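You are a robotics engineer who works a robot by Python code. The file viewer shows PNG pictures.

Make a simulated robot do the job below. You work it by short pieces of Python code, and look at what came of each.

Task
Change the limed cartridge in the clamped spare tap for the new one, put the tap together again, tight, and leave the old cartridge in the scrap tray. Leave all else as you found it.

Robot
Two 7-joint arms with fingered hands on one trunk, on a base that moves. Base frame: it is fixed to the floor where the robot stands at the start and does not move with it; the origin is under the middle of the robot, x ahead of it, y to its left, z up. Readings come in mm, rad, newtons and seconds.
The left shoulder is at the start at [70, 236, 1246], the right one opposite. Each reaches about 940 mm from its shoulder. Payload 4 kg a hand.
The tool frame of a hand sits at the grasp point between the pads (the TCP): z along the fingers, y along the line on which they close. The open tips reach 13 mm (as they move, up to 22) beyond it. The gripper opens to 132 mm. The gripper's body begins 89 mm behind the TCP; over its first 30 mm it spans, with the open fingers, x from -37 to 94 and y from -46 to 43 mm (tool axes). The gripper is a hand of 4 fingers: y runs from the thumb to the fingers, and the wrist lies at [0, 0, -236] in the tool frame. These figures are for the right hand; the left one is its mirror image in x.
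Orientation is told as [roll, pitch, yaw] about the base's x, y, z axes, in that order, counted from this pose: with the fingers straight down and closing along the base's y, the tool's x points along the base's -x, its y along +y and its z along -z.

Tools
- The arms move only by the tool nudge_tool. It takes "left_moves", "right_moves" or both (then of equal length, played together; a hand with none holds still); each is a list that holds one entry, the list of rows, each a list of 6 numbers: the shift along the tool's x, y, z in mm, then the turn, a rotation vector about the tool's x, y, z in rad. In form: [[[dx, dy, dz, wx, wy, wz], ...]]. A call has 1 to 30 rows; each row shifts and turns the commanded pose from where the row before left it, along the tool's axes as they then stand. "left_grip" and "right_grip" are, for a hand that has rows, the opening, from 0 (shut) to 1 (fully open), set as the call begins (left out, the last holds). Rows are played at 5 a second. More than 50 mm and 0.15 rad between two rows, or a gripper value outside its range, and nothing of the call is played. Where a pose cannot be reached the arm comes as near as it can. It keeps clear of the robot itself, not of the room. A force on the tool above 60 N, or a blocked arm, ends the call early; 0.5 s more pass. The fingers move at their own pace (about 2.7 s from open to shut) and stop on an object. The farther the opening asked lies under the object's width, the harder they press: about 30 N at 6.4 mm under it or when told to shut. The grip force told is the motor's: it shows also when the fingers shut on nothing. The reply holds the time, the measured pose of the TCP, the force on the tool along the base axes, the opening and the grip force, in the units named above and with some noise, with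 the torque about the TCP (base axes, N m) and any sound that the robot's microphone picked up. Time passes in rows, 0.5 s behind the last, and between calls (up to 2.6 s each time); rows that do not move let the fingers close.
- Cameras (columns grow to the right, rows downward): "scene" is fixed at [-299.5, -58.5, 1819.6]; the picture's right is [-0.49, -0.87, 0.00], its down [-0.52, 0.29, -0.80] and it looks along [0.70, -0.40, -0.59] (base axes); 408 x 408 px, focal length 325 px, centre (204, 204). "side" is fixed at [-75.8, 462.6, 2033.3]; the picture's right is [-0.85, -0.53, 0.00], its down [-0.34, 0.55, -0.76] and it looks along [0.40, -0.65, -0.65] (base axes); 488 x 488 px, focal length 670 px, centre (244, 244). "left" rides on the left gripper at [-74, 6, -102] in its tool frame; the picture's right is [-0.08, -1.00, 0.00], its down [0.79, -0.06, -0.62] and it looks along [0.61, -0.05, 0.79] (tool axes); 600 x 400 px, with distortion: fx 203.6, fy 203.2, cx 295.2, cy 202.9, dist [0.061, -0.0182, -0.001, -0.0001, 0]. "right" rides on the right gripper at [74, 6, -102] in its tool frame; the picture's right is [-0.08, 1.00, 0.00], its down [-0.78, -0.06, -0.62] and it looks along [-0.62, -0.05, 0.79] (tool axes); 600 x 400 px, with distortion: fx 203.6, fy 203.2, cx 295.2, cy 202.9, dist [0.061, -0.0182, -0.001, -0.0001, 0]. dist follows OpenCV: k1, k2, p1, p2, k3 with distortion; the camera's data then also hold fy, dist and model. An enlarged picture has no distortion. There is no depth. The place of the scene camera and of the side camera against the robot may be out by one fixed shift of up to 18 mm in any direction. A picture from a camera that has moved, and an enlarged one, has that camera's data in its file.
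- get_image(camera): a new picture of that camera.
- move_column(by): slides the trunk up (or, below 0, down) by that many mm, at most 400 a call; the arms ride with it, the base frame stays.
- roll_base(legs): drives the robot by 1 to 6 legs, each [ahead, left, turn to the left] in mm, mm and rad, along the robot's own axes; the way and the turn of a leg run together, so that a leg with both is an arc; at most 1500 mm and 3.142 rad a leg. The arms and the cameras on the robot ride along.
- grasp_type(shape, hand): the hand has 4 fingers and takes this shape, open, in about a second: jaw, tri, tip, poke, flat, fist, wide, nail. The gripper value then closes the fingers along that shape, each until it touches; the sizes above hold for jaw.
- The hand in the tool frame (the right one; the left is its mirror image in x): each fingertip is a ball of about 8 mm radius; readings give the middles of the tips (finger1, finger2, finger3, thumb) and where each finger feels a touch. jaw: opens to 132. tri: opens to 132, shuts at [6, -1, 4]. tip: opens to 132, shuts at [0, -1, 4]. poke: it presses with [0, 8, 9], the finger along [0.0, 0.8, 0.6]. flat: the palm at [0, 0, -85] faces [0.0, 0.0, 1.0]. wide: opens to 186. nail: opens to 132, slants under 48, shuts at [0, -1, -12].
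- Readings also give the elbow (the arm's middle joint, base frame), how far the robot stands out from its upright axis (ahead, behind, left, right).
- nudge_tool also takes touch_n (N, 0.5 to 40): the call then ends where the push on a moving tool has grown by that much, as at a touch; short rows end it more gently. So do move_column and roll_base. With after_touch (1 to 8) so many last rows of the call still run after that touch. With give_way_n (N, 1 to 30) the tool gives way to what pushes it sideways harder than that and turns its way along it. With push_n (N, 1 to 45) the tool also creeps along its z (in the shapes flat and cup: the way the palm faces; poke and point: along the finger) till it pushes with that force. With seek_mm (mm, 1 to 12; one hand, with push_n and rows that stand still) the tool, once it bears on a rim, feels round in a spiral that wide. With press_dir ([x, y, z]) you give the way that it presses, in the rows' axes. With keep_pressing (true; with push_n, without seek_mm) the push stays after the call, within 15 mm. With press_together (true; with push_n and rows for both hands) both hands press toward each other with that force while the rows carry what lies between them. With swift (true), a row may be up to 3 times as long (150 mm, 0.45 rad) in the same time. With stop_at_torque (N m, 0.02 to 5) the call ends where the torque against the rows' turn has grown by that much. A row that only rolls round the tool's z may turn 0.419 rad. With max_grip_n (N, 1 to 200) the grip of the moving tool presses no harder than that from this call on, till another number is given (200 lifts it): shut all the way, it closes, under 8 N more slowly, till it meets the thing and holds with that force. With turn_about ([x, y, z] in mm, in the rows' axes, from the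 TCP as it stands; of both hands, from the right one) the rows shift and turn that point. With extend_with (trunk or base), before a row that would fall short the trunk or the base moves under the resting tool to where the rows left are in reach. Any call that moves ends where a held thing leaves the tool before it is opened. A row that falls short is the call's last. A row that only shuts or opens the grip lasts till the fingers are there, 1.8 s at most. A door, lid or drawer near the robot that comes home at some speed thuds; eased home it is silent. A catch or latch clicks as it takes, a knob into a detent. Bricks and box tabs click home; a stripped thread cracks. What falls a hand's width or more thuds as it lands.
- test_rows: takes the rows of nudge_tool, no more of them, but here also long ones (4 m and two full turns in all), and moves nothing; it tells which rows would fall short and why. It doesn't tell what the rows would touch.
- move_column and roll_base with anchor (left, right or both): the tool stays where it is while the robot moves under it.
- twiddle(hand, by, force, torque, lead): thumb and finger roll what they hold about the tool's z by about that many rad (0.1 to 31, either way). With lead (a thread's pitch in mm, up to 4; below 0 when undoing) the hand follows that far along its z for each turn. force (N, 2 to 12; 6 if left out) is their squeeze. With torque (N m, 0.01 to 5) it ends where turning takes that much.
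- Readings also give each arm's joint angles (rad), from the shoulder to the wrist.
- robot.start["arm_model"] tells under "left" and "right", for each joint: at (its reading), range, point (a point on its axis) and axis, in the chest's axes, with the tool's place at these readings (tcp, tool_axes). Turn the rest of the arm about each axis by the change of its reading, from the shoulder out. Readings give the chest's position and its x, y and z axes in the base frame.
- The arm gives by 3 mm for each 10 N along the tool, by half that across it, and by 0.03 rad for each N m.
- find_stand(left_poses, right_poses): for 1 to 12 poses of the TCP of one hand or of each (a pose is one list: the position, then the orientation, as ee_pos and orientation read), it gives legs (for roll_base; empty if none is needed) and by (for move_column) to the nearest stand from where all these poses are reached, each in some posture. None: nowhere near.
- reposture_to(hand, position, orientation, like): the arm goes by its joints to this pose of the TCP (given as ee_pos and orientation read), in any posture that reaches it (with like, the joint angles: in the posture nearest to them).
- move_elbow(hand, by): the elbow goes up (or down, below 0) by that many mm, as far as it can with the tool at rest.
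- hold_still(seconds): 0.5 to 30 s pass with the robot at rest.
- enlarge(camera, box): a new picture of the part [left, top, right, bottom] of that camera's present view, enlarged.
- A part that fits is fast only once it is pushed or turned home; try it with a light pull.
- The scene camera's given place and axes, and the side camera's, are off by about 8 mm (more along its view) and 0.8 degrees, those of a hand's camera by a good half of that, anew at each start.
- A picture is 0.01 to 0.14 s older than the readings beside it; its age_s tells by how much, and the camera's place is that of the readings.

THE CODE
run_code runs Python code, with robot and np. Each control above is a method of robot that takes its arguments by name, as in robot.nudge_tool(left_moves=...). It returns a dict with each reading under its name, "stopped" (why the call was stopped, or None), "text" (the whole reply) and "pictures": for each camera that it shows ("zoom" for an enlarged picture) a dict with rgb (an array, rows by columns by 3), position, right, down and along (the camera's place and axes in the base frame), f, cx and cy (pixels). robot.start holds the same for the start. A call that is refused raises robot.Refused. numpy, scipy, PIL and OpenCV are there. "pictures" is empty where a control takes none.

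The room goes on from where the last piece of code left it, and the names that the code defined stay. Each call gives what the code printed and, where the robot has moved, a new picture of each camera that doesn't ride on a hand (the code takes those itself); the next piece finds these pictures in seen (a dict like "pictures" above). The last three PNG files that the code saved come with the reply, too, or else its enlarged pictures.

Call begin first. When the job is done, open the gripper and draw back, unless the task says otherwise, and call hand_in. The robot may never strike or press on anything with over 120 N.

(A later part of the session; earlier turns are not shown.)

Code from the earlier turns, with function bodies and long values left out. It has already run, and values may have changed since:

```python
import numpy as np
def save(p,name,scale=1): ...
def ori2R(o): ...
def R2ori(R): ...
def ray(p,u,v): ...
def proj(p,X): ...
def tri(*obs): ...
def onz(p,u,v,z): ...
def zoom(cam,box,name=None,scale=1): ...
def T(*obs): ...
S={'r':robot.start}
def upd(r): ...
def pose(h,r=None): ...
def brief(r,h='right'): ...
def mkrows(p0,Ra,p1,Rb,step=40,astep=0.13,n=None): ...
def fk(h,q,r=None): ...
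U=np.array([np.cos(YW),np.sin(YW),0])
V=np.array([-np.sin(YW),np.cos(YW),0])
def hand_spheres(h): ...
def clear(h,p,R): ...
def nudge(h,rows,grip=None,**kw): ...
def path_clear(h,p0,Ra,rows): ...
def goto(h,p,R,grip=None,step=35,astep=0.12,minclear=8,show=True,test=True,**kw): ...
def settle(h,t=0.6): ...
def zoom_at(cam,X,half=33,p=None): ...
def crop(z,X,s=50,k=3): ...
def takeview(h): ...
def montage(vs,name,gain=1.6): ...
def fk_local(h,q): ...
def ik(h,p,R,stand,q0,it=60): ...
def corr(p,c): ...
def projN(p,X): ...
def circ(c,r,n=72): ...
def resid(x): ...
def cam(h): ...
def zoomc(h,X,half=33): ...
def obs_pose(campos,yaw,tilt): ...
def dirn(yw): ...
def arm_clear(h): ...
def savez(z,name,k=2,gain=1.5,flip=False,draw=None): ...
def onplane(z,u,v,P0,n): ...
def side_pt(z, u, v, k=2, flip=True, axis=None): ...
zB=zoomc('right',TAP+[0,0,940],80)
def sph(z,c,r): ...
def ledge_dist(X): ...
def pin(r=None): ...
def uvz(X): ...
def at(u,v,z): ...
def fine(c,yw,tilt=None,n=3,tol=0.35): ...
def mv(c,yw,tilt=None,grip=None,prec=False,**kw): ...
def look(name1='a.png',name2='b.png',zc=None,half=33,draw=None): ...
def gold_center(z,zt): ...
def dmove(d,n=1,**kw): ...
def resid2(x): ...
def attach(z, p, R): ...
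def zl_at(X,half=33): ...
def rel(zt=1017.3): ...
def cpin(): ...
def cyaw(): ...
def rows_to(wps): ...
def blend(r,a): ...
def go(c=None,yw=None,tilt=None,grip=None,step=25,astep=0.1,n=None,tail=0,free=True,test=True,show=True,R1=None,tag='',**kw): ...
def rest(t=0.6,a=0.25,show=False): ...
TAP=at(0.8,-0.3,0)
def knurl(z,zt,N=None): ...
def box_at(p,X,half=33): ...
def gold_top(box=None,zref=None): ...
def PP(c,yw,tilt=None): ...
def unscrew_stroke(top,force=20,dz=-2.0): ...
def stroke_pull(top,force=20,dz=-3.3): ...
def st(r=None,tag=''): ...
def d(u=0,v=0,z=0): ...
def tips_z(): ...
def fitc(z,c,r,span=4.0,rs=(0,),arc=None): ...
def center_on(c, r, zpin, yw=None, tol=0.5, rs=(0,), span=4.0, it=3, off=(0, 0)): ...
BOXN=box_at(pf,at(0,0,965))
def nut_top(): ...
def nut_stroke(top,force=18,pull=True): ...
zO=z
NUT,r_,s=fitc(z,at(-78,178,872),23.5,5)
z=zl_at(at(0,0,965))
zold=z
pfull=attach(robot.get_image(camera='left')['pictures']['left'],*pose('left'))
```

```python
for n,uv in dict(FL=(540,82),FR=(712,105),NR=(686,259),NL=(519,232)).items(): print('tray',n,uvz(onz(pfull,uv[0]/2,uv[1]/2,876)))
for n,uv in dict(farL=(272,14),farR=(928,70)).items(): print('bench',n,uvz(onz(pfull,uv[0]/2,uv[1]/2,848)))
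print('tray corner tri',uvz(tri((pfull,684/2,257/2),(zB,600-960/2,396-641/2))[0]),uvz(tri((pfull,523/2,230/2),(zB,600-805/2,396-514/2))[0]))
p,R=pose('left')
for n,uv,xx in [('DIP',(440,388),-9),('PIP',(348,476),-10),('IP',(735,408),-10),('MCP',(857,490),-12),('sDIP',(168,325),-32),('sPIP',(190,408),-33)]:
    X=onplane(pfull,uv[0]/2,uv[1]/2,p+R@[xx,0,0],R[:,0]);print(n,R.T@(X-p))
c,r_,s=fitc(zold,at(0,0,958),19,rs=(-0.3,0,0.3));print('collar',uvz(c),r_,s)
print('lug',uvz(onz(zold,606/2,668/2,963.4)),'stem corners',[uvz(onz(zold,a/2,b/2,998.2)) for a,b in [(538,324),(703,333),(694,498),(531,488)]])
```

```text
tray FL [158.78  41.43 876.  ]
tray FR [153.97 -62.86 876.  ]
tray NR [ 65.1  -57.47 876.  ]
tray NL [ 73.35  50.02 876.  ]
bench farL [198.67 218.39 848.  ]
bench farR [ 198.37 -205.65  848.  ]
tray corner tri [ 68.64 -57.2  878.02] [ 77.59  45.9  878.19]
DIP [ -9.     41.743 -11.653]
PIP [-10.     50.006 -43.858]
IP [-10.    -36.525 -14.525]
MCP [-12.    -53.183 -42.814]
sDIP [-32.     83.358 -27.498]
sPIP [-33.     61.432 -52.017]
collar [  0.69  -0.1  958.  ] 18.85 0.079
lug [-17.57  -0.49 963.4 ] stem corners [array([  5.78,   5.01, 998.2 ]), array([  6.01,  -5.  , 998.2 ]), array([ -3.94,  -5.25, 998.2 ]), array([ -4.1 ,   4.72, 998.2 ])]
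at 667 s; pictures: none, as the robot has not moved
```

```python
def hand_model(w):
    L=[(0,w/2+8,5,8.5),(0,w/2+12,11,5),(0,w/2+22,-12,11),(0,w/4+40,-44,12),(0,40,-65,12),(0,30,-85,12),(0,-w/2-9.5,4,10),(0,-w/2-16,12,5),(0,-w/2-17,-14.5,13),(0,-w/4-43,-43,15),(0,-45,-65,15),(0,-35,-90,22)]
    for sx in (-23,23): L+=[(sx,102,-11,10),(sx,78,3,10),(sx,83,-27,11),(sx,68,-15,11),(sx,61,-52,12),(sx,53,-45,12),(sx,35,-80,12)]
    L+=[tuple(s) for s in hand_spheres('left')]
    return np.array(L,float)
def cyl_d(q,c,r,z0,z1): return np.hypot(max(np.hypot(q[0]-c[0],q[1]-c[1])-r,0),max(z0-q[2],0,q[2]-z1))
def box_d(q,lo,hi): return np.linalg.norm(np.maximum(np.maximum(np.array(lo)-q,q-np.array(hi)),0))
WORLD={'tap':lambda q:min(cyl_d(q,(0,0),27,848,942),cyl_d(q,(0,0),19,848,958)),'clamp':lambda q:box_d(q,(-36,-52,848),(36,52,878)),'spout':lambda q:box_d(q,(-112,-12,895),(0,12,930)),
 'wall':lambda q:199-q[0],'bench':lambda q:box_d(q,(-136,-206,0),(200,218,848)),
 'tray':lambda q:min(box_d(q,(66,-63,848),(76,51,878)),box_d(q,(152,-63,848),(160,51,878)),box_d(q,(66,-64,848),(160,-55,878)),box_d(q,(66,40,848),(160,51,878))),
 'new':lambda q:cyl_d(q,(27,140),17,848,917),'lever':lambda q:min(cyl_d(q,(-46,105),19,848,880),box_d(q,(-131,95,848),(-46,115,877))),'nut':lambda q:cyl_d(q,(-78,183),23.5,848,872),'shroud':lambda q:cyl_d(q,(-54.5,-141),27,848,887)}
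def wclear(c,yw,tilt,w,skip=()):
    p,R=PP(c,yw,tilt);o={}
    Q=[(np.array([(X-TAP)@U,(X-TAP)@V,X[2]]),s[3]) for s in hand_model(w) for X in [p+R@s[:3]]]
    for k,f in WORLD.items():
        if k not in skip: o[k]=round(min(f(q)-r for q,r in Q))
    o['ledge']=round(clear('left',p,R));return {k:v for k,v in o.items() if v<45}
STAND=(-76.8,-337.5,0.147,1244.8)
def armchk(c,yw,tilt):
    q,m,P=ik('left',*PP(c,yw,tilt),STAND,S['r']['left_joint angles'])
    pts=[P[5],P[4]]+[P[4]+(P[3]-P[4])*t for t in (0.15,0.3,0.5,0.75,1)]
    return round(m,2),round(min(ledge_dist(p)-55 for p in pts))
for tl in (0.55,0.7):
  for yw in (-0.3,-0.6,-0.9):
    for (u_,v_) in ((105,15),(120,15)):
        print(tl,yw,u_,v_,wclear(at(u_,v_,897),yw,tl,30),armchk(at(u_,v_,897),yw,tl))
```

```text
0.55 -0.3 105 15 {'tap': 3, 'spout': 30, 'bench': 31, 'tray': 10} (np.float64(0.57), -13)
0.55 -0.3 120 15 {'tap': 8, 'spout': 33, 'wall': 30, 'bench': 31, 'tray': 10} (np.float64(0.59), -20)
0.55 -0.6 105 15 {'tap': 2, 'clamp': 42, 'spout': 35, 'wall': 19, 'bench': 31, 'tray': 10, 'new': 44} (np.float64(0.33), -13)
0.55 -0.6 120 15 {'tap': 12, 'wall': 4, 'bench': 31, 'tray': 10} (np.float64(0.32), -18)
0.55 -0.9 105 15 {'tap': 7, 'clamp': 38, 'spout': 35, 'wall': -1, 'bench': 31, 'tray': 9, 'new': 41} (np.float64(0.09), -15)
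0.55 -0.9 120 15 {'tap': 19, 'wall': -16, 'bench': 31, 'tray': 12, 'new': 44} (np.float64(0.09), -21)
0.7 -0.3 105 15 {'tap': -10, 'spout': 19, 'bench': 28, 'tray': 10, 'new': 39} (np.float64(0.57), 21)
0.7 -0.3 120 15 {'tap': -1, 'spout': 21, 'wall': 32, 'bench': 28, 'tray': 10} (np.float64(0.55), 14)
0.7 -0.6 105 15 {'tap': -9, 'clamp': 39, 'spout': 22, 'wall': 23, 'bench': 28, 'tray': 11, 'new': 30} (np.float64(0.28), 21)
0.7 -0.6 120 15 {'tap': 0, 'spout': 31, 'wall': 8, 'bench': 28, 'tray': 11, 'new': 34} (np.float64(0.28), 15)
0.7 -0.9 105 15 {'tap': 4, 'clamp': 36, 'spout': 30, 'wall': 2, 'bench': 28, 'tray': 10, 'new': 22} (np.float64(0.06), 15)
0.7 -0.9 120 15 {'tap': 14, 'clamp': 44, 'spout': 39, 'wall': -13, 'bench': 28, 'tray': 12, 'new': 24} (np.float64(0.06), 8)
at 667 s; pictures: none, as the robot has not moved
```

```python
res=[]
for zp,w in ((897,30),(912,20)):
 for tl in (0.65,0.75,0.85,0.95):
  for yw in (0,-0.25,-0.5,-0.75):
    for (u_,v_) in ((100,20),(115,20),(130,20)):
        o=wclear(at(u_,v_,zp),yw,tl,w);m,a=armchk(at(u_,v_,zp),yw,tl)
        res.append((min(min(o.values()),a),zp,tl,yw,u_,v_,o,float(m),a))
for r_ in sorted(res,key=lambda a:-a[0])[:12]: print(r_)
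print([r_ for r_ in sorted(res,key=lambda a:-a[0]) if r_[1]==897][:3])
print('now',arm_clear('left'),armchk(pin(),0,0.55))
```

```text
(7, 912, 0.75, -0.25, 130, 20, {'tap': 7, 'spout': 28, 'wall': 27, 'bench': 42, 'tray': 25}, 0.58, 9)
(7, 912, 0.75, -0.5, 130, 20, {'tap': 12, 'spout': 44, 'wall': 7, 'bench': 42, 'tray': 25, 'new': 42}, 0.34, 11)
(5, 912, 0.85, -0.75, 115, 20, {'tap': 7, 'spout': 34, 'wall': 5, 'bench': 40, 'tray': 26, 'new': 21}, 0.11, 40)
(5, 912, 0.95, -0.75, 115, 20, {'tap': 5, 'spout': 28, 'wall': 7, 'bench': 38, 'tray': 26, 'new': 10}, 0.06, 65)
(4, 897, 0.75, -0.5, 130, 20, {'tap': 4, 'spout': 34, 'wall': 7, 'bench': 27, 'tray': 10, 'new': 32}, 0.33, 24)
(4, 912, 0.75, -0.5, 115, 20, {'tap': 4, 'spout': 36, 'wall': 22, 'bench': 42, 'tray': 25, 'new': 38}, 0.35, 19)
(4, 912, 0.85, -0.5, 130, 20, {'tap': 4, 'spout': 35, 'wall': 10, 'bench': 40, 'tray': 26, 'new': 33}, 0.3, 38)
(3, 897, 0.75, -0.75, 115, 20, {'tap': 3, 'clamp': 41, 'spout': 29, 'wall': 3, 'bench': 27, 'tray': 10, 'new': 20}, 0.14, 27)
(3, 912, 0.65, -0.25, 100, 20, {'tap': 4, 'spout': 34, 'bench': 44, 'tray': 25, 'new': 36}, 0.58, 3)
(3, 912, 0.65, -0.5, 100, 20, {'tap': 7, 'spout': 38, 'wall': 35, 'bench': 44, 'tray': 25}, 0.4, 3)
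(3, 912, 0.75, -0.75, 115, 20, {'tap': 12, 'spout': 41, 'wall': 3, 'bench': 42, 'tray': 26, 'new': 33}, 0.15, 14)
(2, 912, 0.75, -0.25, 115, 20, {'tap': 2, 'spout': 26, 'wall': 42, 'bench': 42, 'tray': 25, 'new': 44}, 0.6, 17)
[(4, 897, 0.75, -0.5, 130, 20, {'tap': 4, 'spout': 34, 'wall': 7, 'bench': 27, 'tray': 10, 'new': 32}, 0.33, 24), (3, 897, 0.75, -0.75, 115, 20, {'tap': 3, 'clamp': 41, 'spout': 29, 'wall': 3, 'bench': 27, 'tray': 10, 'new': 20}, 0.14, 27), (1, 897, 0.65, -0.25, 115, 20, {'tap': 1, 'spout': 23, 'wall': 40, 'bench': 29, 'tray': 10, 'new': 43}, 0.62, 4)]
now 76 (np.float64(0.34), 72)
at 667 s; pictures: none, as the robot has not moved
```

```python
res=[]
for zp,w in ((897,30),(912,20)):
 for tl in (0.7,0.8,0.9):
  for yw in (0,0.15,0.3,0.45,0.6):
    for (u_,v_) in ((115,-33),(128,-33)):
        o=wclear(at(u_,v_,zp),yw,tl,w);m,a=armchk(at(u_,v_,zp),yw,tl)
        res.append((min(min(o.values()),a),zp,tl,yw,u_,v_,o,float(m),a))
for r_ in sorted(res,key=lambda a:-a[0])[:10]: print(r_)
for r_ in [r_ for r_ in sorted(res,key=lambda a:-a[0]) if r_[1]==897][:5]: print(r_)
```

```text
(11, 912, 0.7, 0.6, 128, -33, {'tap': 12, 'clamp': 26, 'spout': 38, 'bench': 43, 'tray': 13}, 0.2, 11)
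(11, 912, 0.8, 0.45, 128, -33, {'tap': 11, 'clamp': 28, 'spout': 37, 'bench': 41, 'tray': 11}, 0.3, 15)
(11, 912, 0.8, 0.6, 128, -33, {'tap': 11, 'clamp': 23, 'spout': 35, 'bench': 41, 'tray': 11}, 0.22, 24)
(9, 912, 0.9, 0.45, 128, -33, {'tap': 9, 'clamp': 25, 'spout': 33, 'bench': 39, 'tray': 9}, 0.33, 39)
(9, 912, 0.9, 0.6, 128, -33, {'tap': 10, 'clamp': 20, 'spout': 33, 'bench': 39, 'tray': 9}, 0.23, 40)
(0, 897, 0.7, 0.6, 115, -33, {'tap': 0, 'clamp': 9, 'spout': 24, 'bench': 28, 'tray': 4}, 0.22, 27)
(0, 912, 0.7, 0.6, 115, -33, {'tap': 0, 'clamp': 19, 'spout': 25, 'bench': 43, 'tray': 16}, 0.21, 12)
(0, 912, 0.8, 0.3, 115, -33, {'tap': 0, 'clamp': 27, 'spout': 20, 'bench': 41, 'tray': 11}, 0.18, 8)
(0, 912, 0.8, 0.3, 128, -33, {'tap': 5, 'clamp': 36, 'spout': 27, 'bench': 41, 'tray': 11}, 0.21, 0)
(0, 912, 0.9, 0.3, 128, -33, {'tap': 0, 'clamp': 34, 'spout': 20, 'bench': 39, 'tray': 9}, 0.37, 33)
(0, 897, 0.7, 0.6, 115, -33, {'tap': 0, 'clamp': 9, 'spout': 24, 'bench': 28, 'tray': 4}, 0.22, 27)
(-1, 897, 0.8, 0.6, 115, -33, {'tap': -1, 'clamp': 6, 'spout': 22, 'bench': 26, 'tray': 3}, 0.24, 41)
(-2, 897, 0.7, 0.45, 128, -33, {'tap': 14, 'clamp': 18, 'spout': 36, 'bench': 28, 'tray': -2}, 0.25, 8)
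(-2, 897, 0.7, 0.6, 128, -33, {'tap': 12, 'clamp': 12, 'spout': 37, 'wall': 44, 'bench': 28, 'tray': -2}, 0.2, 23)
(-2, 897, 0.9, 0.6, 115, -33, {'tap': -2, 'clamp': 3, 'spout': 21, 'bench': 24, 'tray': 1}, 0.25, 57)
at 667 s; pictures: none, as the robot has not moved
```

```python
path=[(at(0,0,1027),0,0.75),(at(0,75,1027),0,0.75),(at(10,80,985),-0.1,0.75),(at(40,80,950),-0.2,0.75),(at(80,75,945),-0.3,0.75),(at(122,65,945),-0.35,0.75),(at(126,23,945),-0.38,0.75),(at(126,23,912),-0.38,0.75)]
for zt in (1244.8,1120):
    STAND=(-76.8,-337.5,0.147,zt);print('trunk',zt)
    for c,yw,tl in path: print(uvz(c),yw,wclear(c,yw,tl,12),armchk(c,yw,tl))
```

```text
trunk 1244.8
[   0.    0. 1027.] 0 {'ledge': 25} (np.float64(0.31), 98)
[   0.   75. 1027.] 0 {'ledge': 25} (np.float64(0.32), 98)
[ 10.  80. 985.] -0.1 {'tap': 41} (np.float64(0.37), 95)
[ 40.  80. 950.] -0.2 {'tap': 18, 'new': 11} (np.float64(0.51), 65)
[ 80.  75. 945.] -0.3 {'tap': 24, 'new': 28} (np.float64(0.54), 33)
[122.  65. 945.] -0.35 {'wall': 28, 'ledge': 36} (np.float64(0.45), -1)
[126.  23. 945.] -0.38 {'tap': 38, 'wall': 22, 'ledge': 35} (np.float64(0.48), -6)
[126.  23. 912.] -0.38 {'tap': 9, 'spout': 41, 'wall': 22, 'bench': 42, 'tray': 25, 'new': 43} (np.float64(0.45), 13)
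trunk 1120
[   0.    0. 1027.] 0 {'ledge': 25} (np.float64(0.31), 98)
[   0.   75. 1027.] 0 {'ledge': 25} (np.float64(0.29), 98)
[ 10.  80. 985.] -0.1 {'tap': 41} (np.float64(0.33), 95)
[ 40.  80. 950.] -0.2 {'tap': 18, 'new': 11} (np.float64(0.4), 82)
[ 80.  75. 945.] -0.3 {'tap': 24, 'new': 28} (np.float64(0.49), 46)
[122.  65. 945.] -0.35 {'wall': 28, 'ledge': 36} (np.float64(0.57), 9)
[126.  23. 945.] -0.38 {'tap': 38, 'wall': 22, 'ledge': 35} (np.float64(0.58), 3)
[126.  23. 912.] -0.38 {'tap': 9, 'spout': 41, 'wall': 22, 'bench': 42, 'tray': 25, 'new': 43} (np.float64(0.57), 18)
at 667 s; pictures: none, as the robot has not moved
```

```python
STAND=(-76.8,-337.5,0.147,1244.8)
TILT=0.8;ROLL=0.04
go(at(0,0,1012),0.02,tilt=0.8,grip=0.2,step=10,show=False);rest()
go(at(0,0,992),0.02,step=6,show=False);rest()
z,cc=center_on(at(0,0,980),10.4,992,span=3.5)
savez(z,'a.png',gain=2,draw=[(circ(cc,10.4),(255,0,0)),([pin()],(0,255,0))])
r=go(grip=0.0,tail=5,max_grip_n=25)
r=go(d(0,0,6),n=6,tail=3,touch_n=15)
z=zoom('right',BOXN);savez(z,'b.png',flip=True,gain=1.8)
```

```text
centre off [1.53 0.47] r 10.4 score 0.077 pin [ -1.58  -0.16 989.73]
   centre off [ 0.22 -0.15] r 10.4 score 0.076 pin [  0.24  -0.13 991.83]
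 pin [  0.83   0.42 991.84] ori [ 0.048 -0.802  0.012] F [0.4 1.  0.2] T [ 0.18 -0.09  0.03] w 7.9 g 25.0 |  {'left_touch': [None, [2.7, 7.2, 10.7], None, [0.1, -5.1, 3.3]]}
 pin [  2.42  -1.13 997.74] ori [ 0.048 -0.802  0.012] F [ 0.8  2.7 -1.3] T [ 0.14 -0.03  0.  ] w 7.9 g 25.1 |  {'left_touch': [None, [2.5, 7.2, 10.0], None, [-0.5, -4.7, 3.1]]}
at 677 s; pictures: scene, side, a.png, b.png
```

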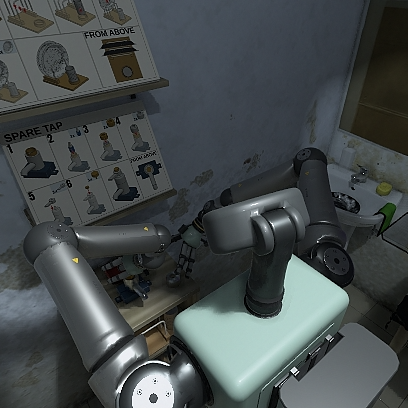

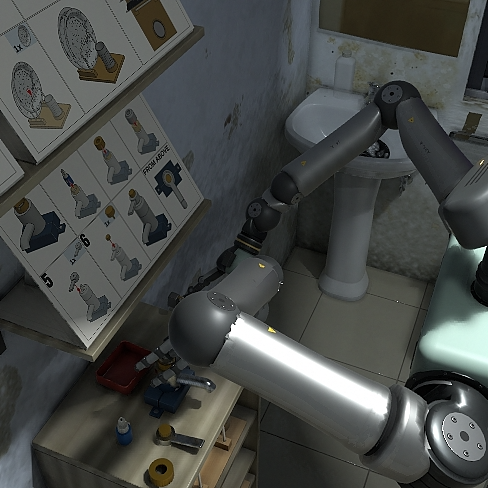

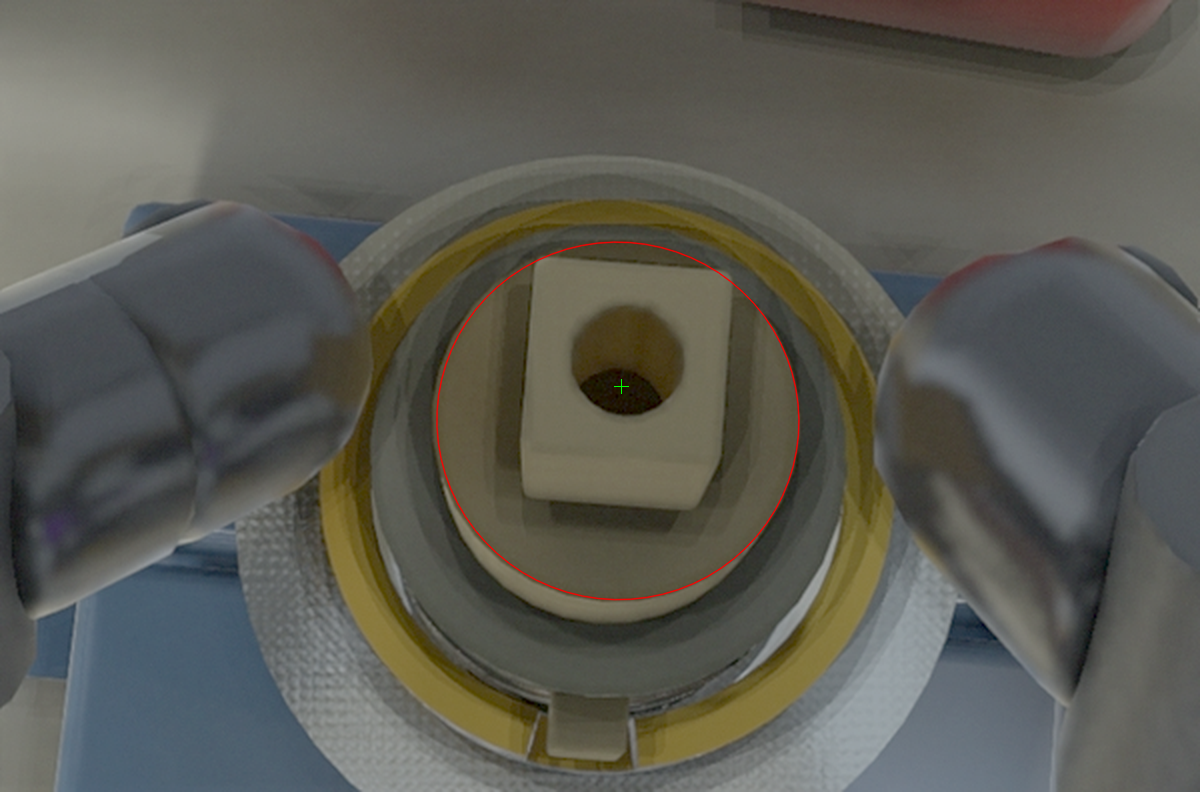

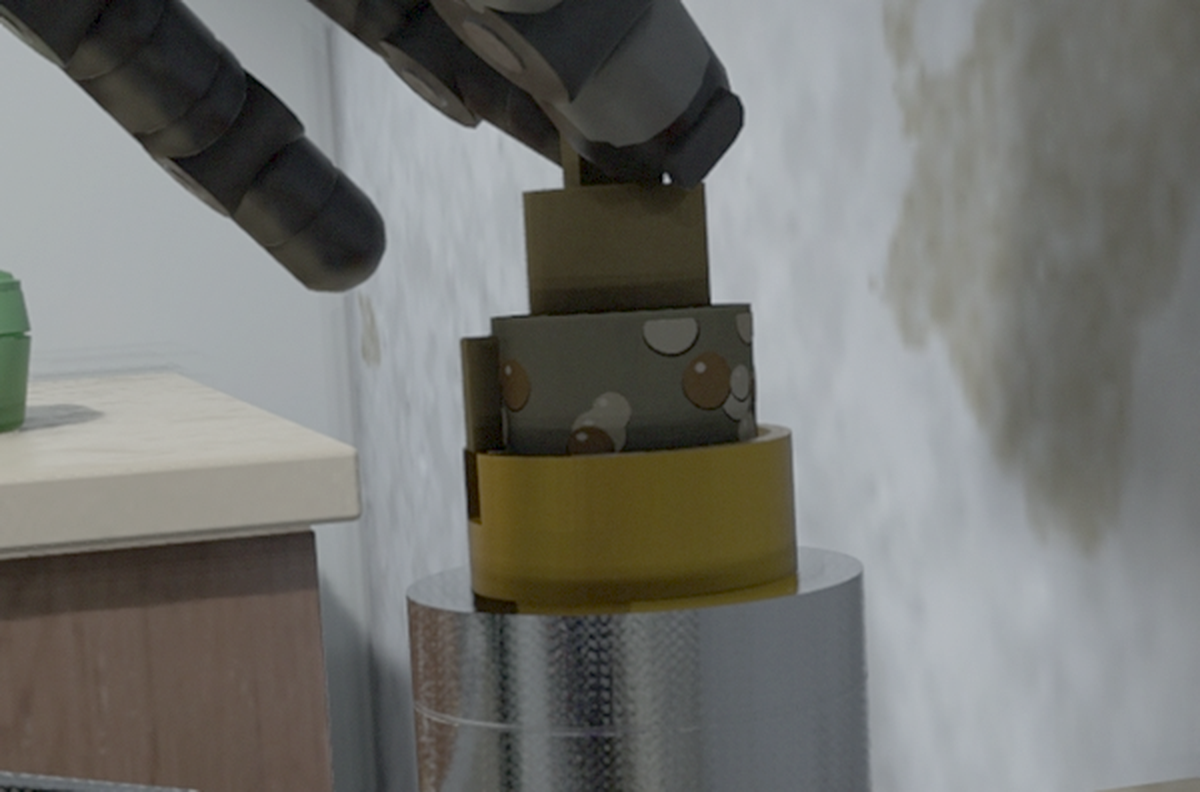

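```python
r=go(d(-0.8,0.5,30),n=15,tail=3,touch_n=12)
z=zoomc('right',at(0,0,985),45);savez(z,'a.png',flip=True,gain=1.8);zO=z
z=zl_at(pin(),45);savez(z,'b.png',gain=2)
```

```text
pin [  -0.25   -0.05 1026.33] ori [ 0.039 -0.802  0.017] F [ 0.1 -0.1 -0.3] T [ 0.02 -0.    0.  ] w 7.7 g 25.5 |  {'left_touch': [None, [-0.5, 3.8, 3.9], None, [0.6, -6.4, 3.4]]}
at 681 s; pictures: scene, side, a.png, b.png
```

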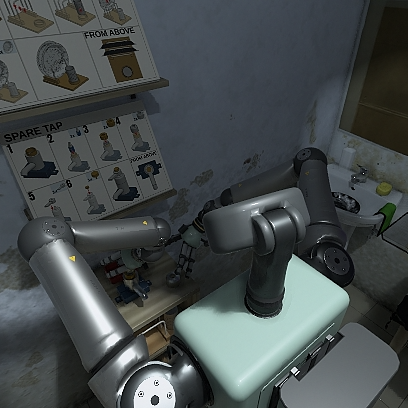

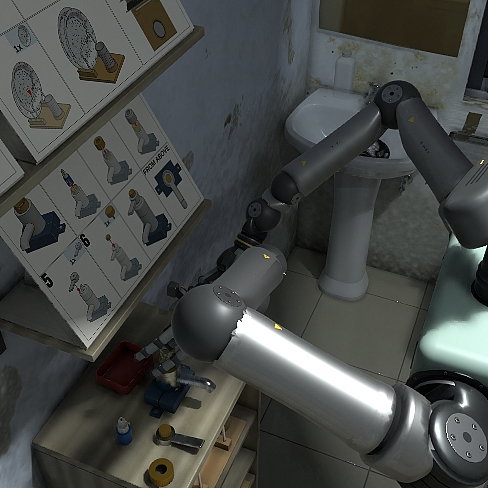

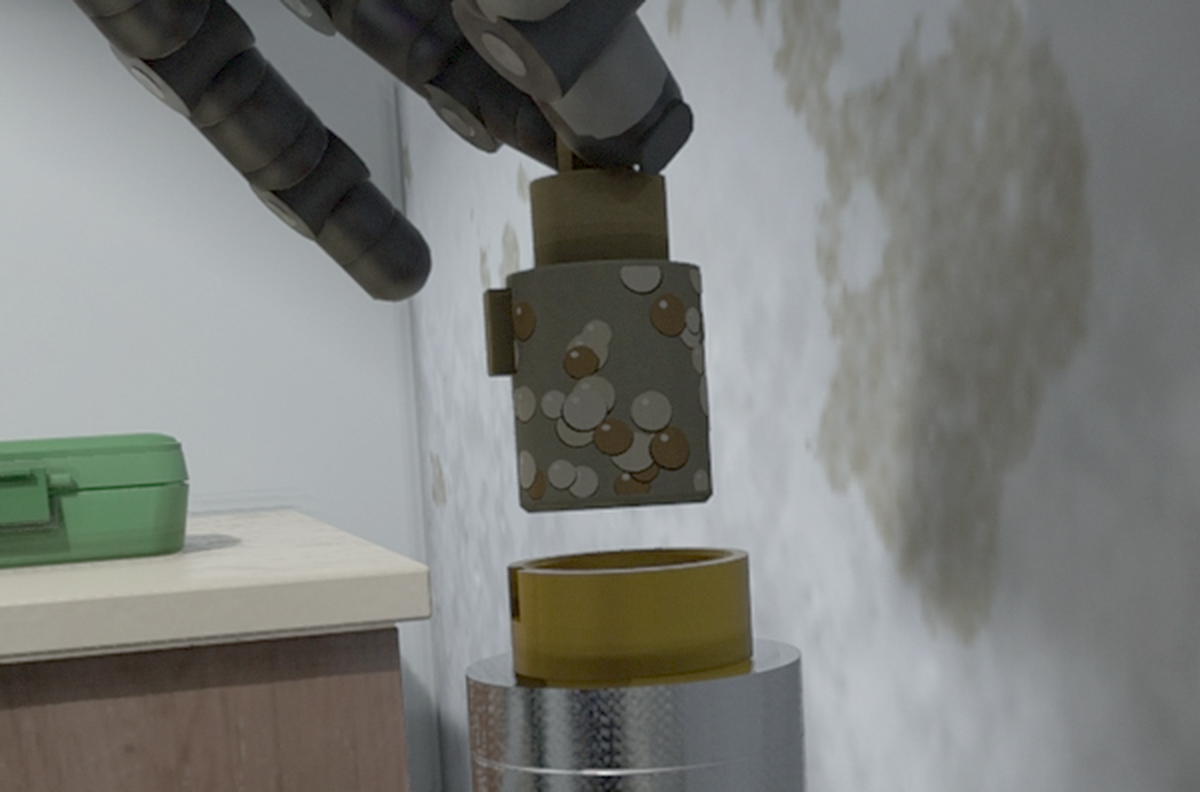

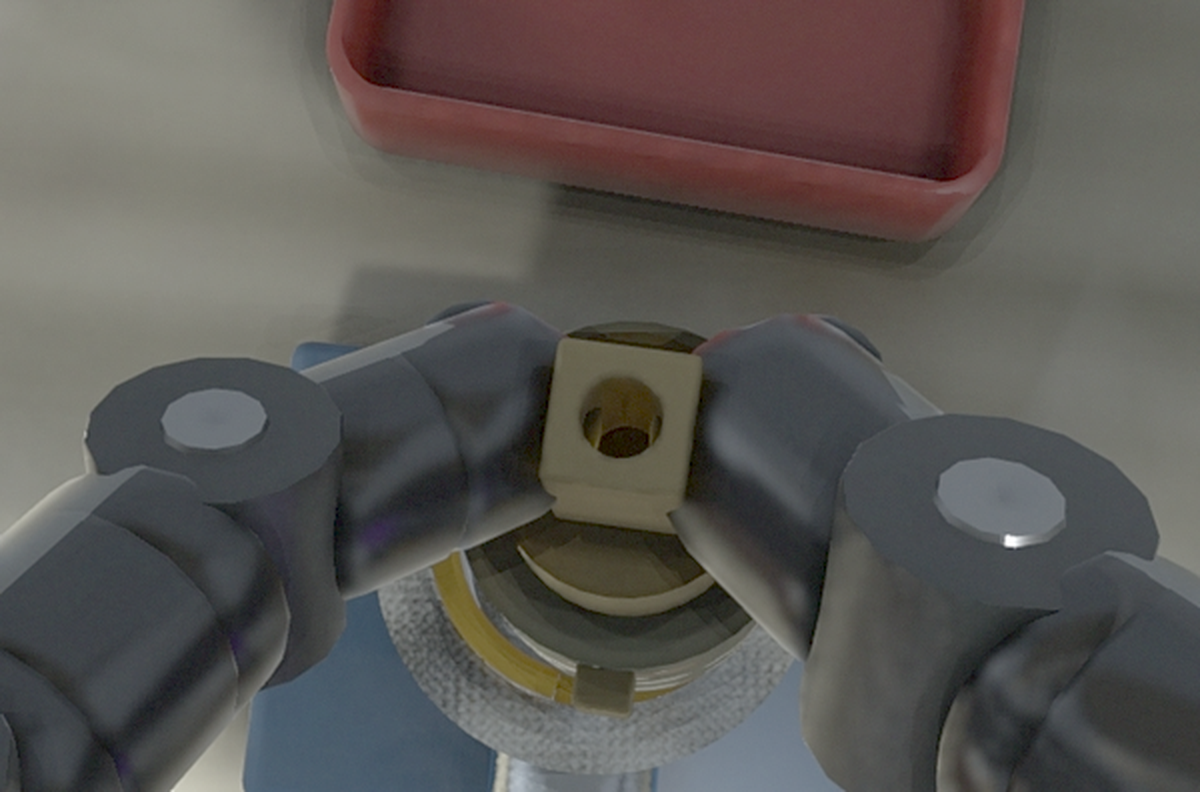

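```python
print('bottom',side_pt(zO,519,505),side_pt(zO,712,497))
path=[(at(0,75,1026),0,0.8),(at(10,78,990),-0.1,0.85),(at(45,78,960),-0.2,0.9),(at(80,72,948),-0.3,0.92),(at(112,55,945),-0.35,0.92),(at(120,24,945),-0.38,0.92)]
for c,yw,tl in path:
    print(wclear(c,yw,tl,10),armchk(c,yw,tl))
    r=go(c,yw,tilt=tl,step=8,astep=0.04,touch_n=5);print('   arm',arm_clear('left'))
    if r['stopped'] or arm_clear('left')<20: break
savez(attach(robot.get_image(camera='left')['pictures']['left'],*pose('left')),'a.png',gain=1.8)
savez(cam('right'),'b.png',flip=True)
```

```text
bottom [-17.5 967.4] [ 12.7 967. ]
{'ledge': 28} (np.float64(0.32), 107)
 pin [  -0.84   74.61 1027.32] ori [ 0.042 -0.799 -0.001] F [0.1 0.2 0.3] T [0.03 0.01 0.05] w 7.7 g 25.1 |  {'left_touch': [None, [-0.1, 3.4, 4.1], None, [-0.6, -6.1, 2.8]]}
   arm 112
{'tap': 43} (np.float64(0.36), 112)
 pin [  8.88  78.07 989.79] ori [ 0.034 -0.847 -0.094] F [-0.  -0.1  0.3] T [ 0.01 -0.03 -0.02] w 7.7 g 25.2 |  {'left_touch': [None, [-0.3, 3.5, 3.3], None, [-0.3, -6.2, 3.1]]}
   arm 119
{'tap': 21, 'new': 19} (np.float64(0.54), 86)
 pin [ 45.43  77.73 960.9 ] ori [ 0.047 -0.906 -0.207] F [ 0.2  0.9 -0.2] T [-0.01 -0.02  0.  ] w 7.7 g 24.8 |  {'left_touch': [None, [0.9, 3.5, 4.3], None, [-0.3, -5.8, 3.4]]}
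   arm 92
{'tap': 20, 'new': 26} (np.float64(0.42), 70)
 pin [ 79.96  72.6  948.85] ori [ 0.038 -0.918 -0.297] F [-0.4 -0.2 -0.3] T [-0.03  0.   -0.01] w 7.7 g 24.9 |  {'left_touch': [None, [0.1, 4.2, 4.0], None, [-0.4, -5.4, 4.1]]}
   arm 69
{'tap': 26, 'wall': 41, 'new': 38} (np.float64(0.38), 47)
 pin [111.56  54.79 945.24] ori [ 0.045 -0.917 -0.348] F [ 0.3 -0.1 -0.7] T [ 0.03  0.04 -0.02] w 7.7 g 24.9 |  {'left_touch': [None, [0.4, 3.9, 4.0], None, [0.5, -5.7, 2.7]]}
   arm 46
{'tap': 21, 'wall': 31} (np.float64(0.4), 39)
 pin [120.17  23.13 946.46] ori [ 0.04  -0.922 -0.381] F [-0.8  0.  -1.5] T [-0.02 -0.01  0.  ] w 7.7 g 24.8 |  {'left_touch': [None, [-0.3, 3.9, 3.4], None, [-0.7, -6.1, 3.0]]}
   arm 38
at 695 s; pictures: scene, side, a.png, b.png
```

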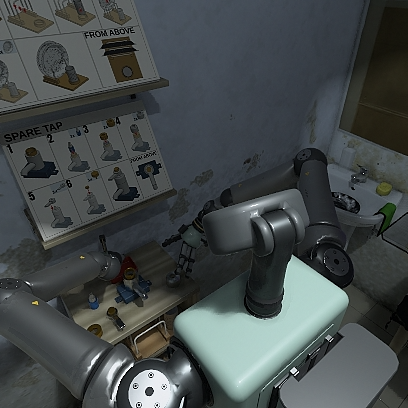

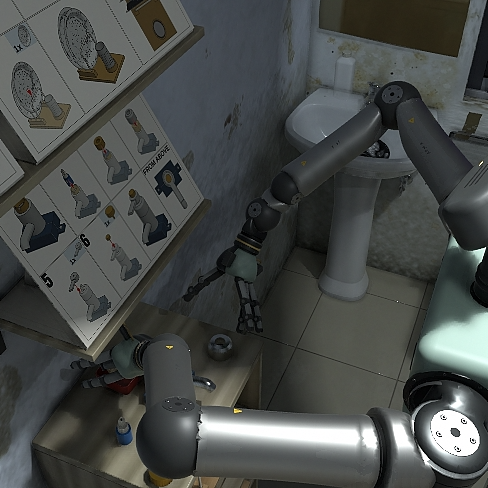

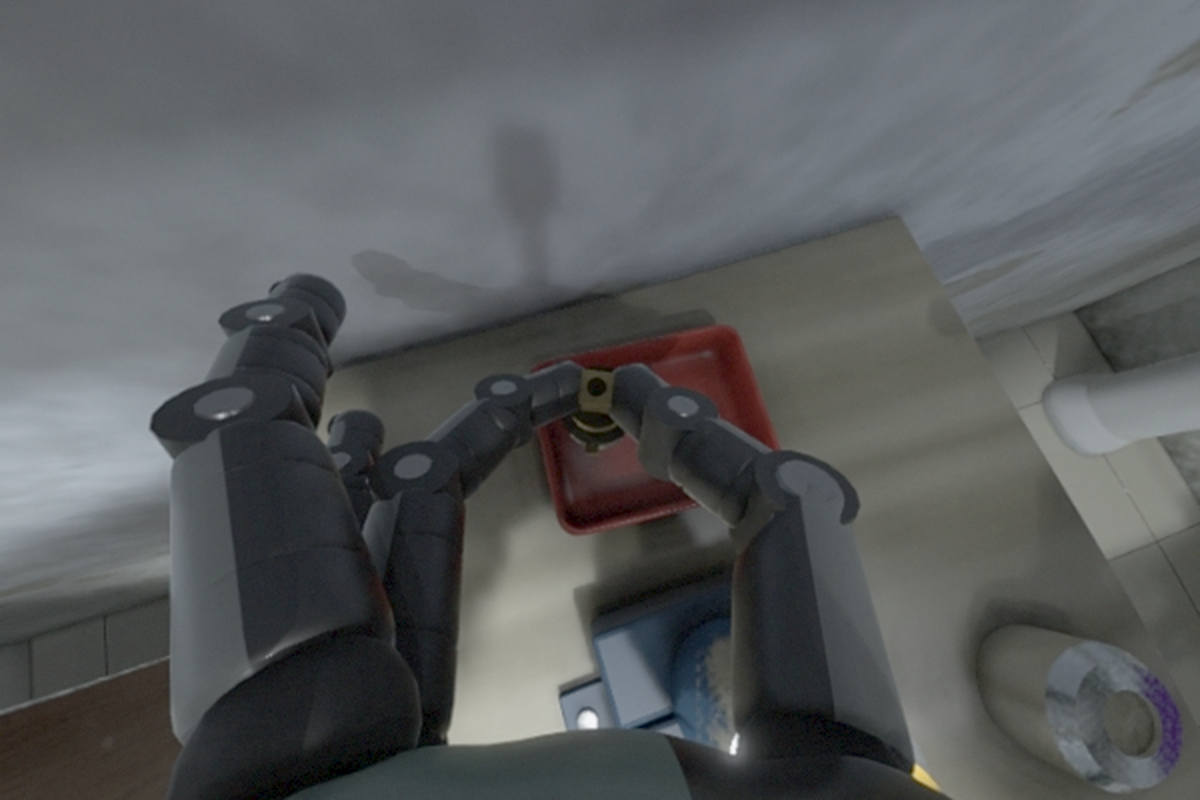

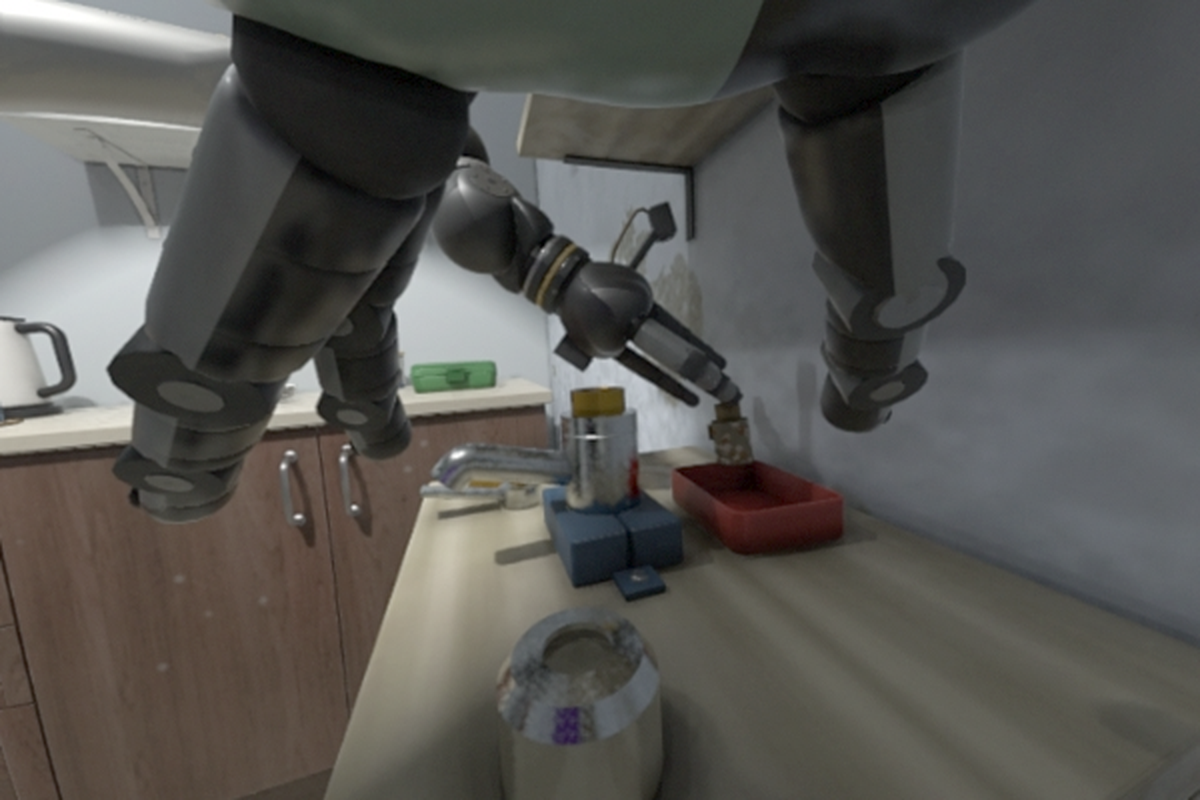

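```python
print(wclear(at(126,19,910),-0.4,0.8,10))
r=go(at(126,19,922),-0.4,tilt=0.8,step=4,astep=0.02,touch_n=4);print(arm_clear('left'))
z=zoomc('right',at(70,20,930),70);savez(z,'a.png',flip=True,gain=1.8)
if not r['stopped']:
    r=go(d(0,0,-16),n=16,touch_n=2.5);rest(0.6,0.5,show=True)
z=zoomc('right',at(70,20,930),70);savez(z,'b.png',flip=True,gain=1.8)
z=zl_at(pin(),80);savez(z,'c.png',gain=2)
```

```text
{'tap': 3, 'spout': 36, 'wall': 21, 'bench': 39, 'tray': 24, 'new': 39}
 pin [127.26  18.87 921.84] ori [ 0.043 -0.802 -0.4  ] F [-0.4  0.4 -0.5] T [-0.03  0.01 -0.01] w 7.7 g 24.8 |  {'left_touch': [None, [0.7, 3.8, 4.1], None, [0.2, -6.1, 2.7]]}
19
 pin [126.76  20.26 913.34] ori [ 0.044 -0.804 -0.4  ] F [-0.1  0.1  0.8] T [0.02 0.04 0.06] w 7.7 g 25.1 | stopped in row 12 (left hand): the force on the tool changed by as much as was asked; the  {'left_touch': [None, [0.1, 4.8, 4.1], None, [0.8, -6.1, 3.2]]}
rest pin [127.03  19.32 912.84] ori [ 0.044 -0.804 -0.4  ] F [-0.  -0.3  1. ] T [-0.   -0.02 -0.01] w 7.7 g 24.6 |  {'left_touch': [None, [0.1, 3.6, 4.2], None, [0.6, -5.9, 3.2]]}
at 701 s; pictures: scene, side, a.png, b.png, c.png
```

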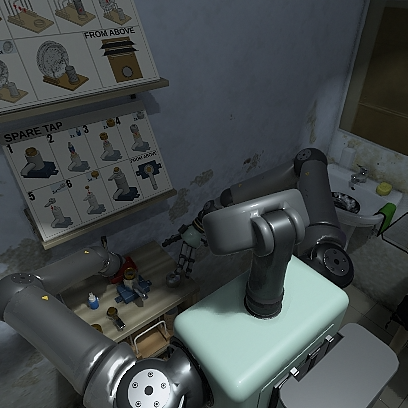

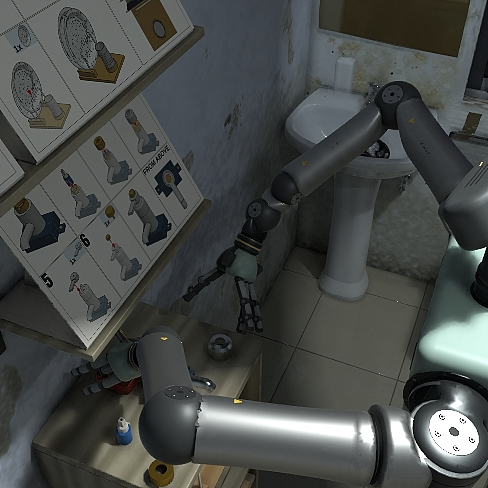

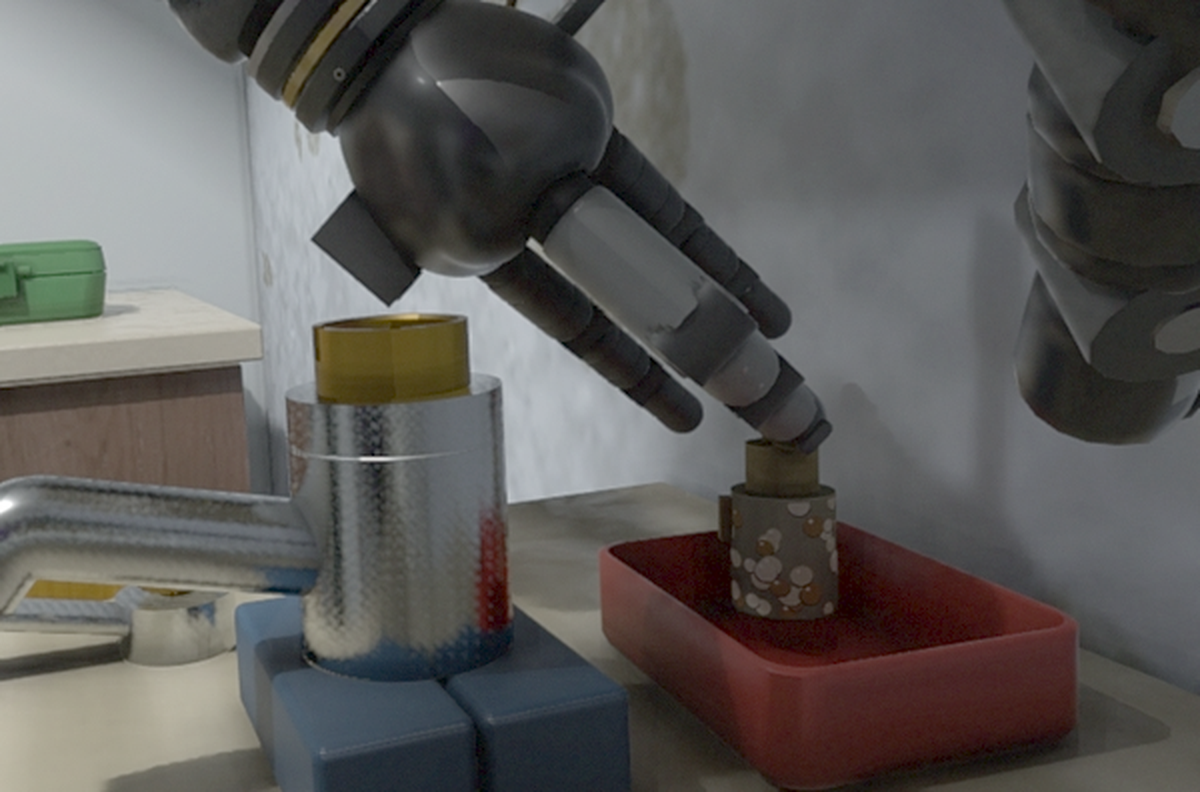

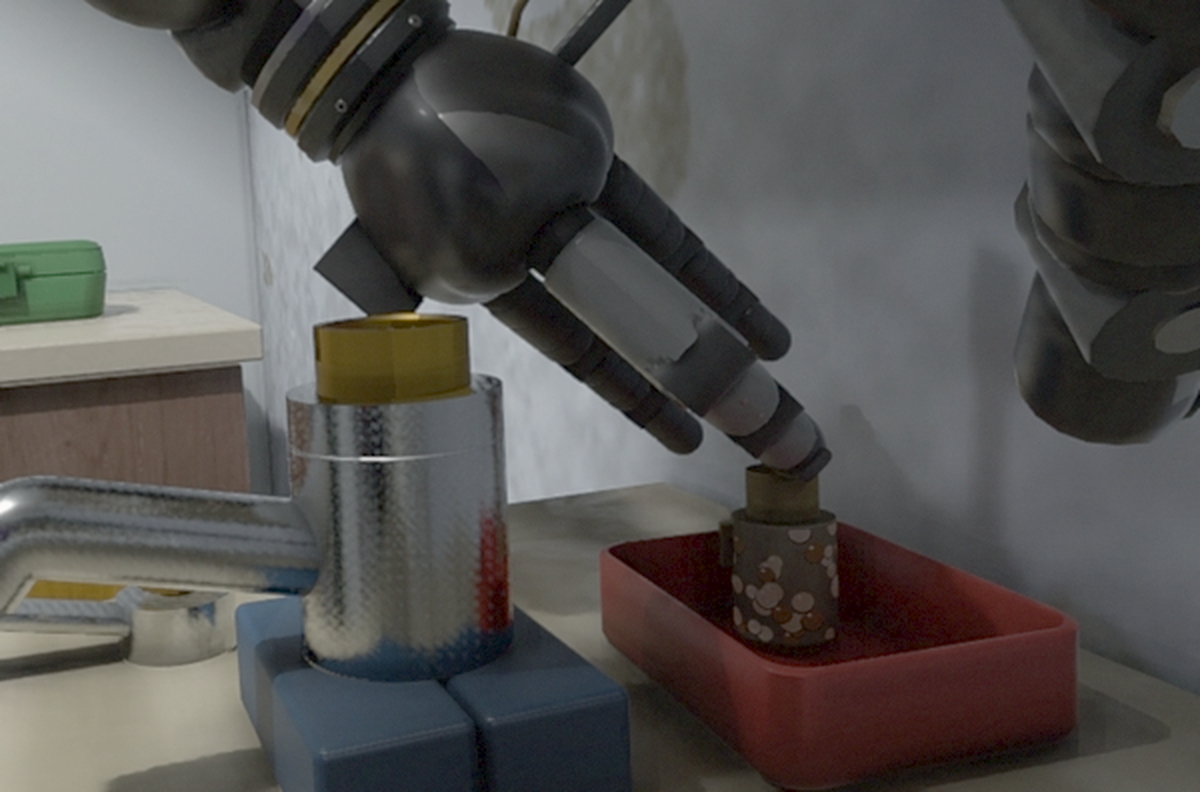

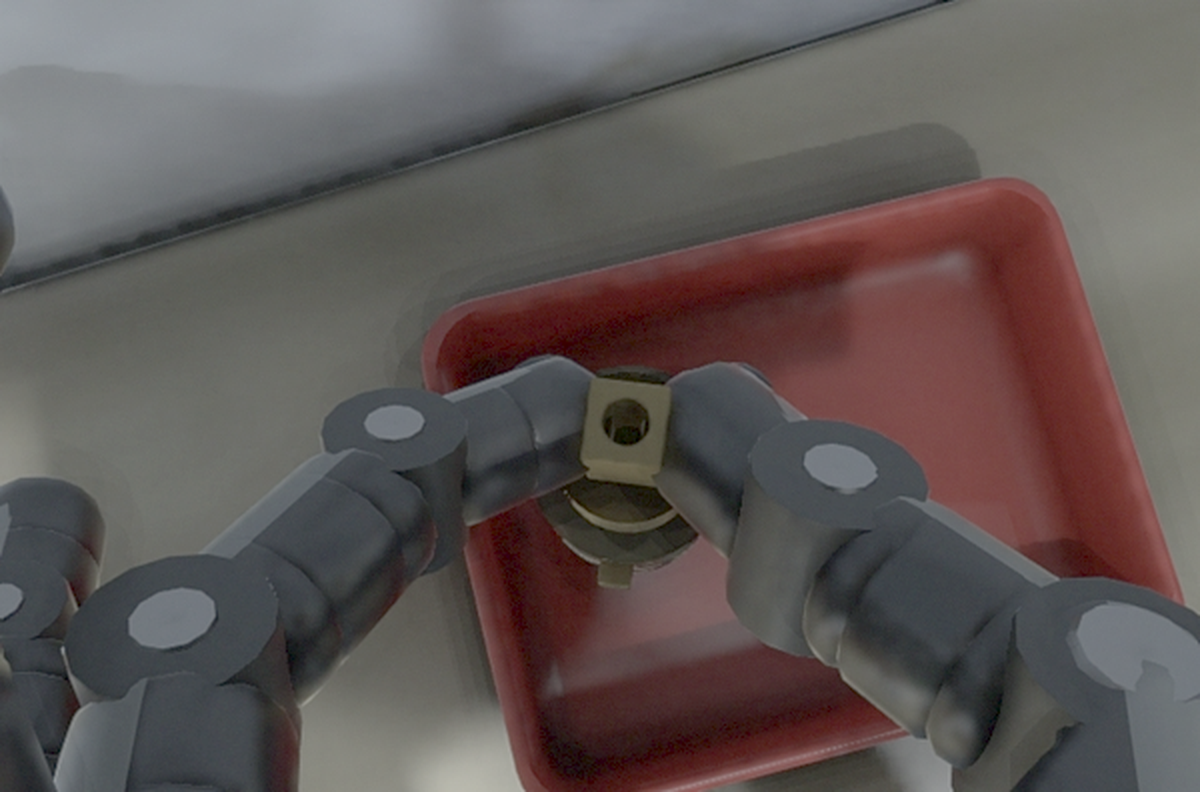

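```python
go(grip=0.12,tail=3);go(grip=0.2,tail=3)
for c,yw,tl in [(at(122,21,938),-0.4,0.88),(at(100,50,948),-0.35,0.92),(at(60,72,962),-0.25,0.9),(at(10,78,990),-0.1,0.8),(at(-10,0,1005),0,0.55)]:
    r=go(c,yw,tilt=tl,step=8,astep=0.04,touch_n=5);print('   arm',arm_clear('left'))
    if r['stopped']: break
TILT=0.55;rest(show=True)
z=zl_at(at(0,0,955));savez(z,'a.png',gain=2);zseat=z
savez(attach(robot.get_image(camera='left')['pictures']['left'],*pose('left')),'b.png',gain=1.8)
```

```text
pin [127.6   19.74 913.24] ori [ 0.044 -0.804 -0.4  ] F [-0.1 -0.1  0.1] T [-0.02 -0.01  0.01] w 16.7 g 0.0 |  
 pin [127.6   19.74 913.34] ori [ 0.044 -0.804 -0.4  ] F [ 0.1 -0.   0.2] T [-0.02  0.02 -0.02] w 27.3 g 0.0 |  
 pin [122.17  19.84 938.11] ori [ 0.038 -0.88  -0.403] F [-0.4  0.3  1.1] T [ 0.02 -0.03  0.03] w 27.3 g 0.0 |  
   arm 31
 pin [100.85  48.87 949.23] ori [ 0.04  -0.914 -0.352] F [-0.6 -0.   0.5] T [-0.03 -0.01 -0.02] w 27.3 g 0.1 |  
   arm 51
 pin [ 58.67  72.41 964.59] ori [ 0.041 -0.902 -0.258] F [0.3 0.1 1.2] T [ 0.03 -0.02  0.01] w 27.1 g 0.0 |  
   arm 78
 pin [  8.61  78.6  992.13] ori [ 0.034 -0.8   -0.096] F [-0.9 -0.7  0.3] T [ 0.01  0.01 -0.02] w 27.1 g 0.1 |  
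   arm 107
 pin [ -11.29   -0.21 1005.2 ] ori [ 0.04  -0.551 -0.001] F [0.  0.3 0.6] T [-0.   -0.01  0.01] w 27.1 g 0.0 |  
   arm 75
rest pin [ -11.27   -0.11 1005.2 ] ori [ 0.04  -0.551 -0.001] F [-0.  -0.5 -0. ] T [ 0.03 -0.01 -0.01] w 27.1 g 0.1 |
at 717 s; pictures: scene, side, a.png, b.png
```

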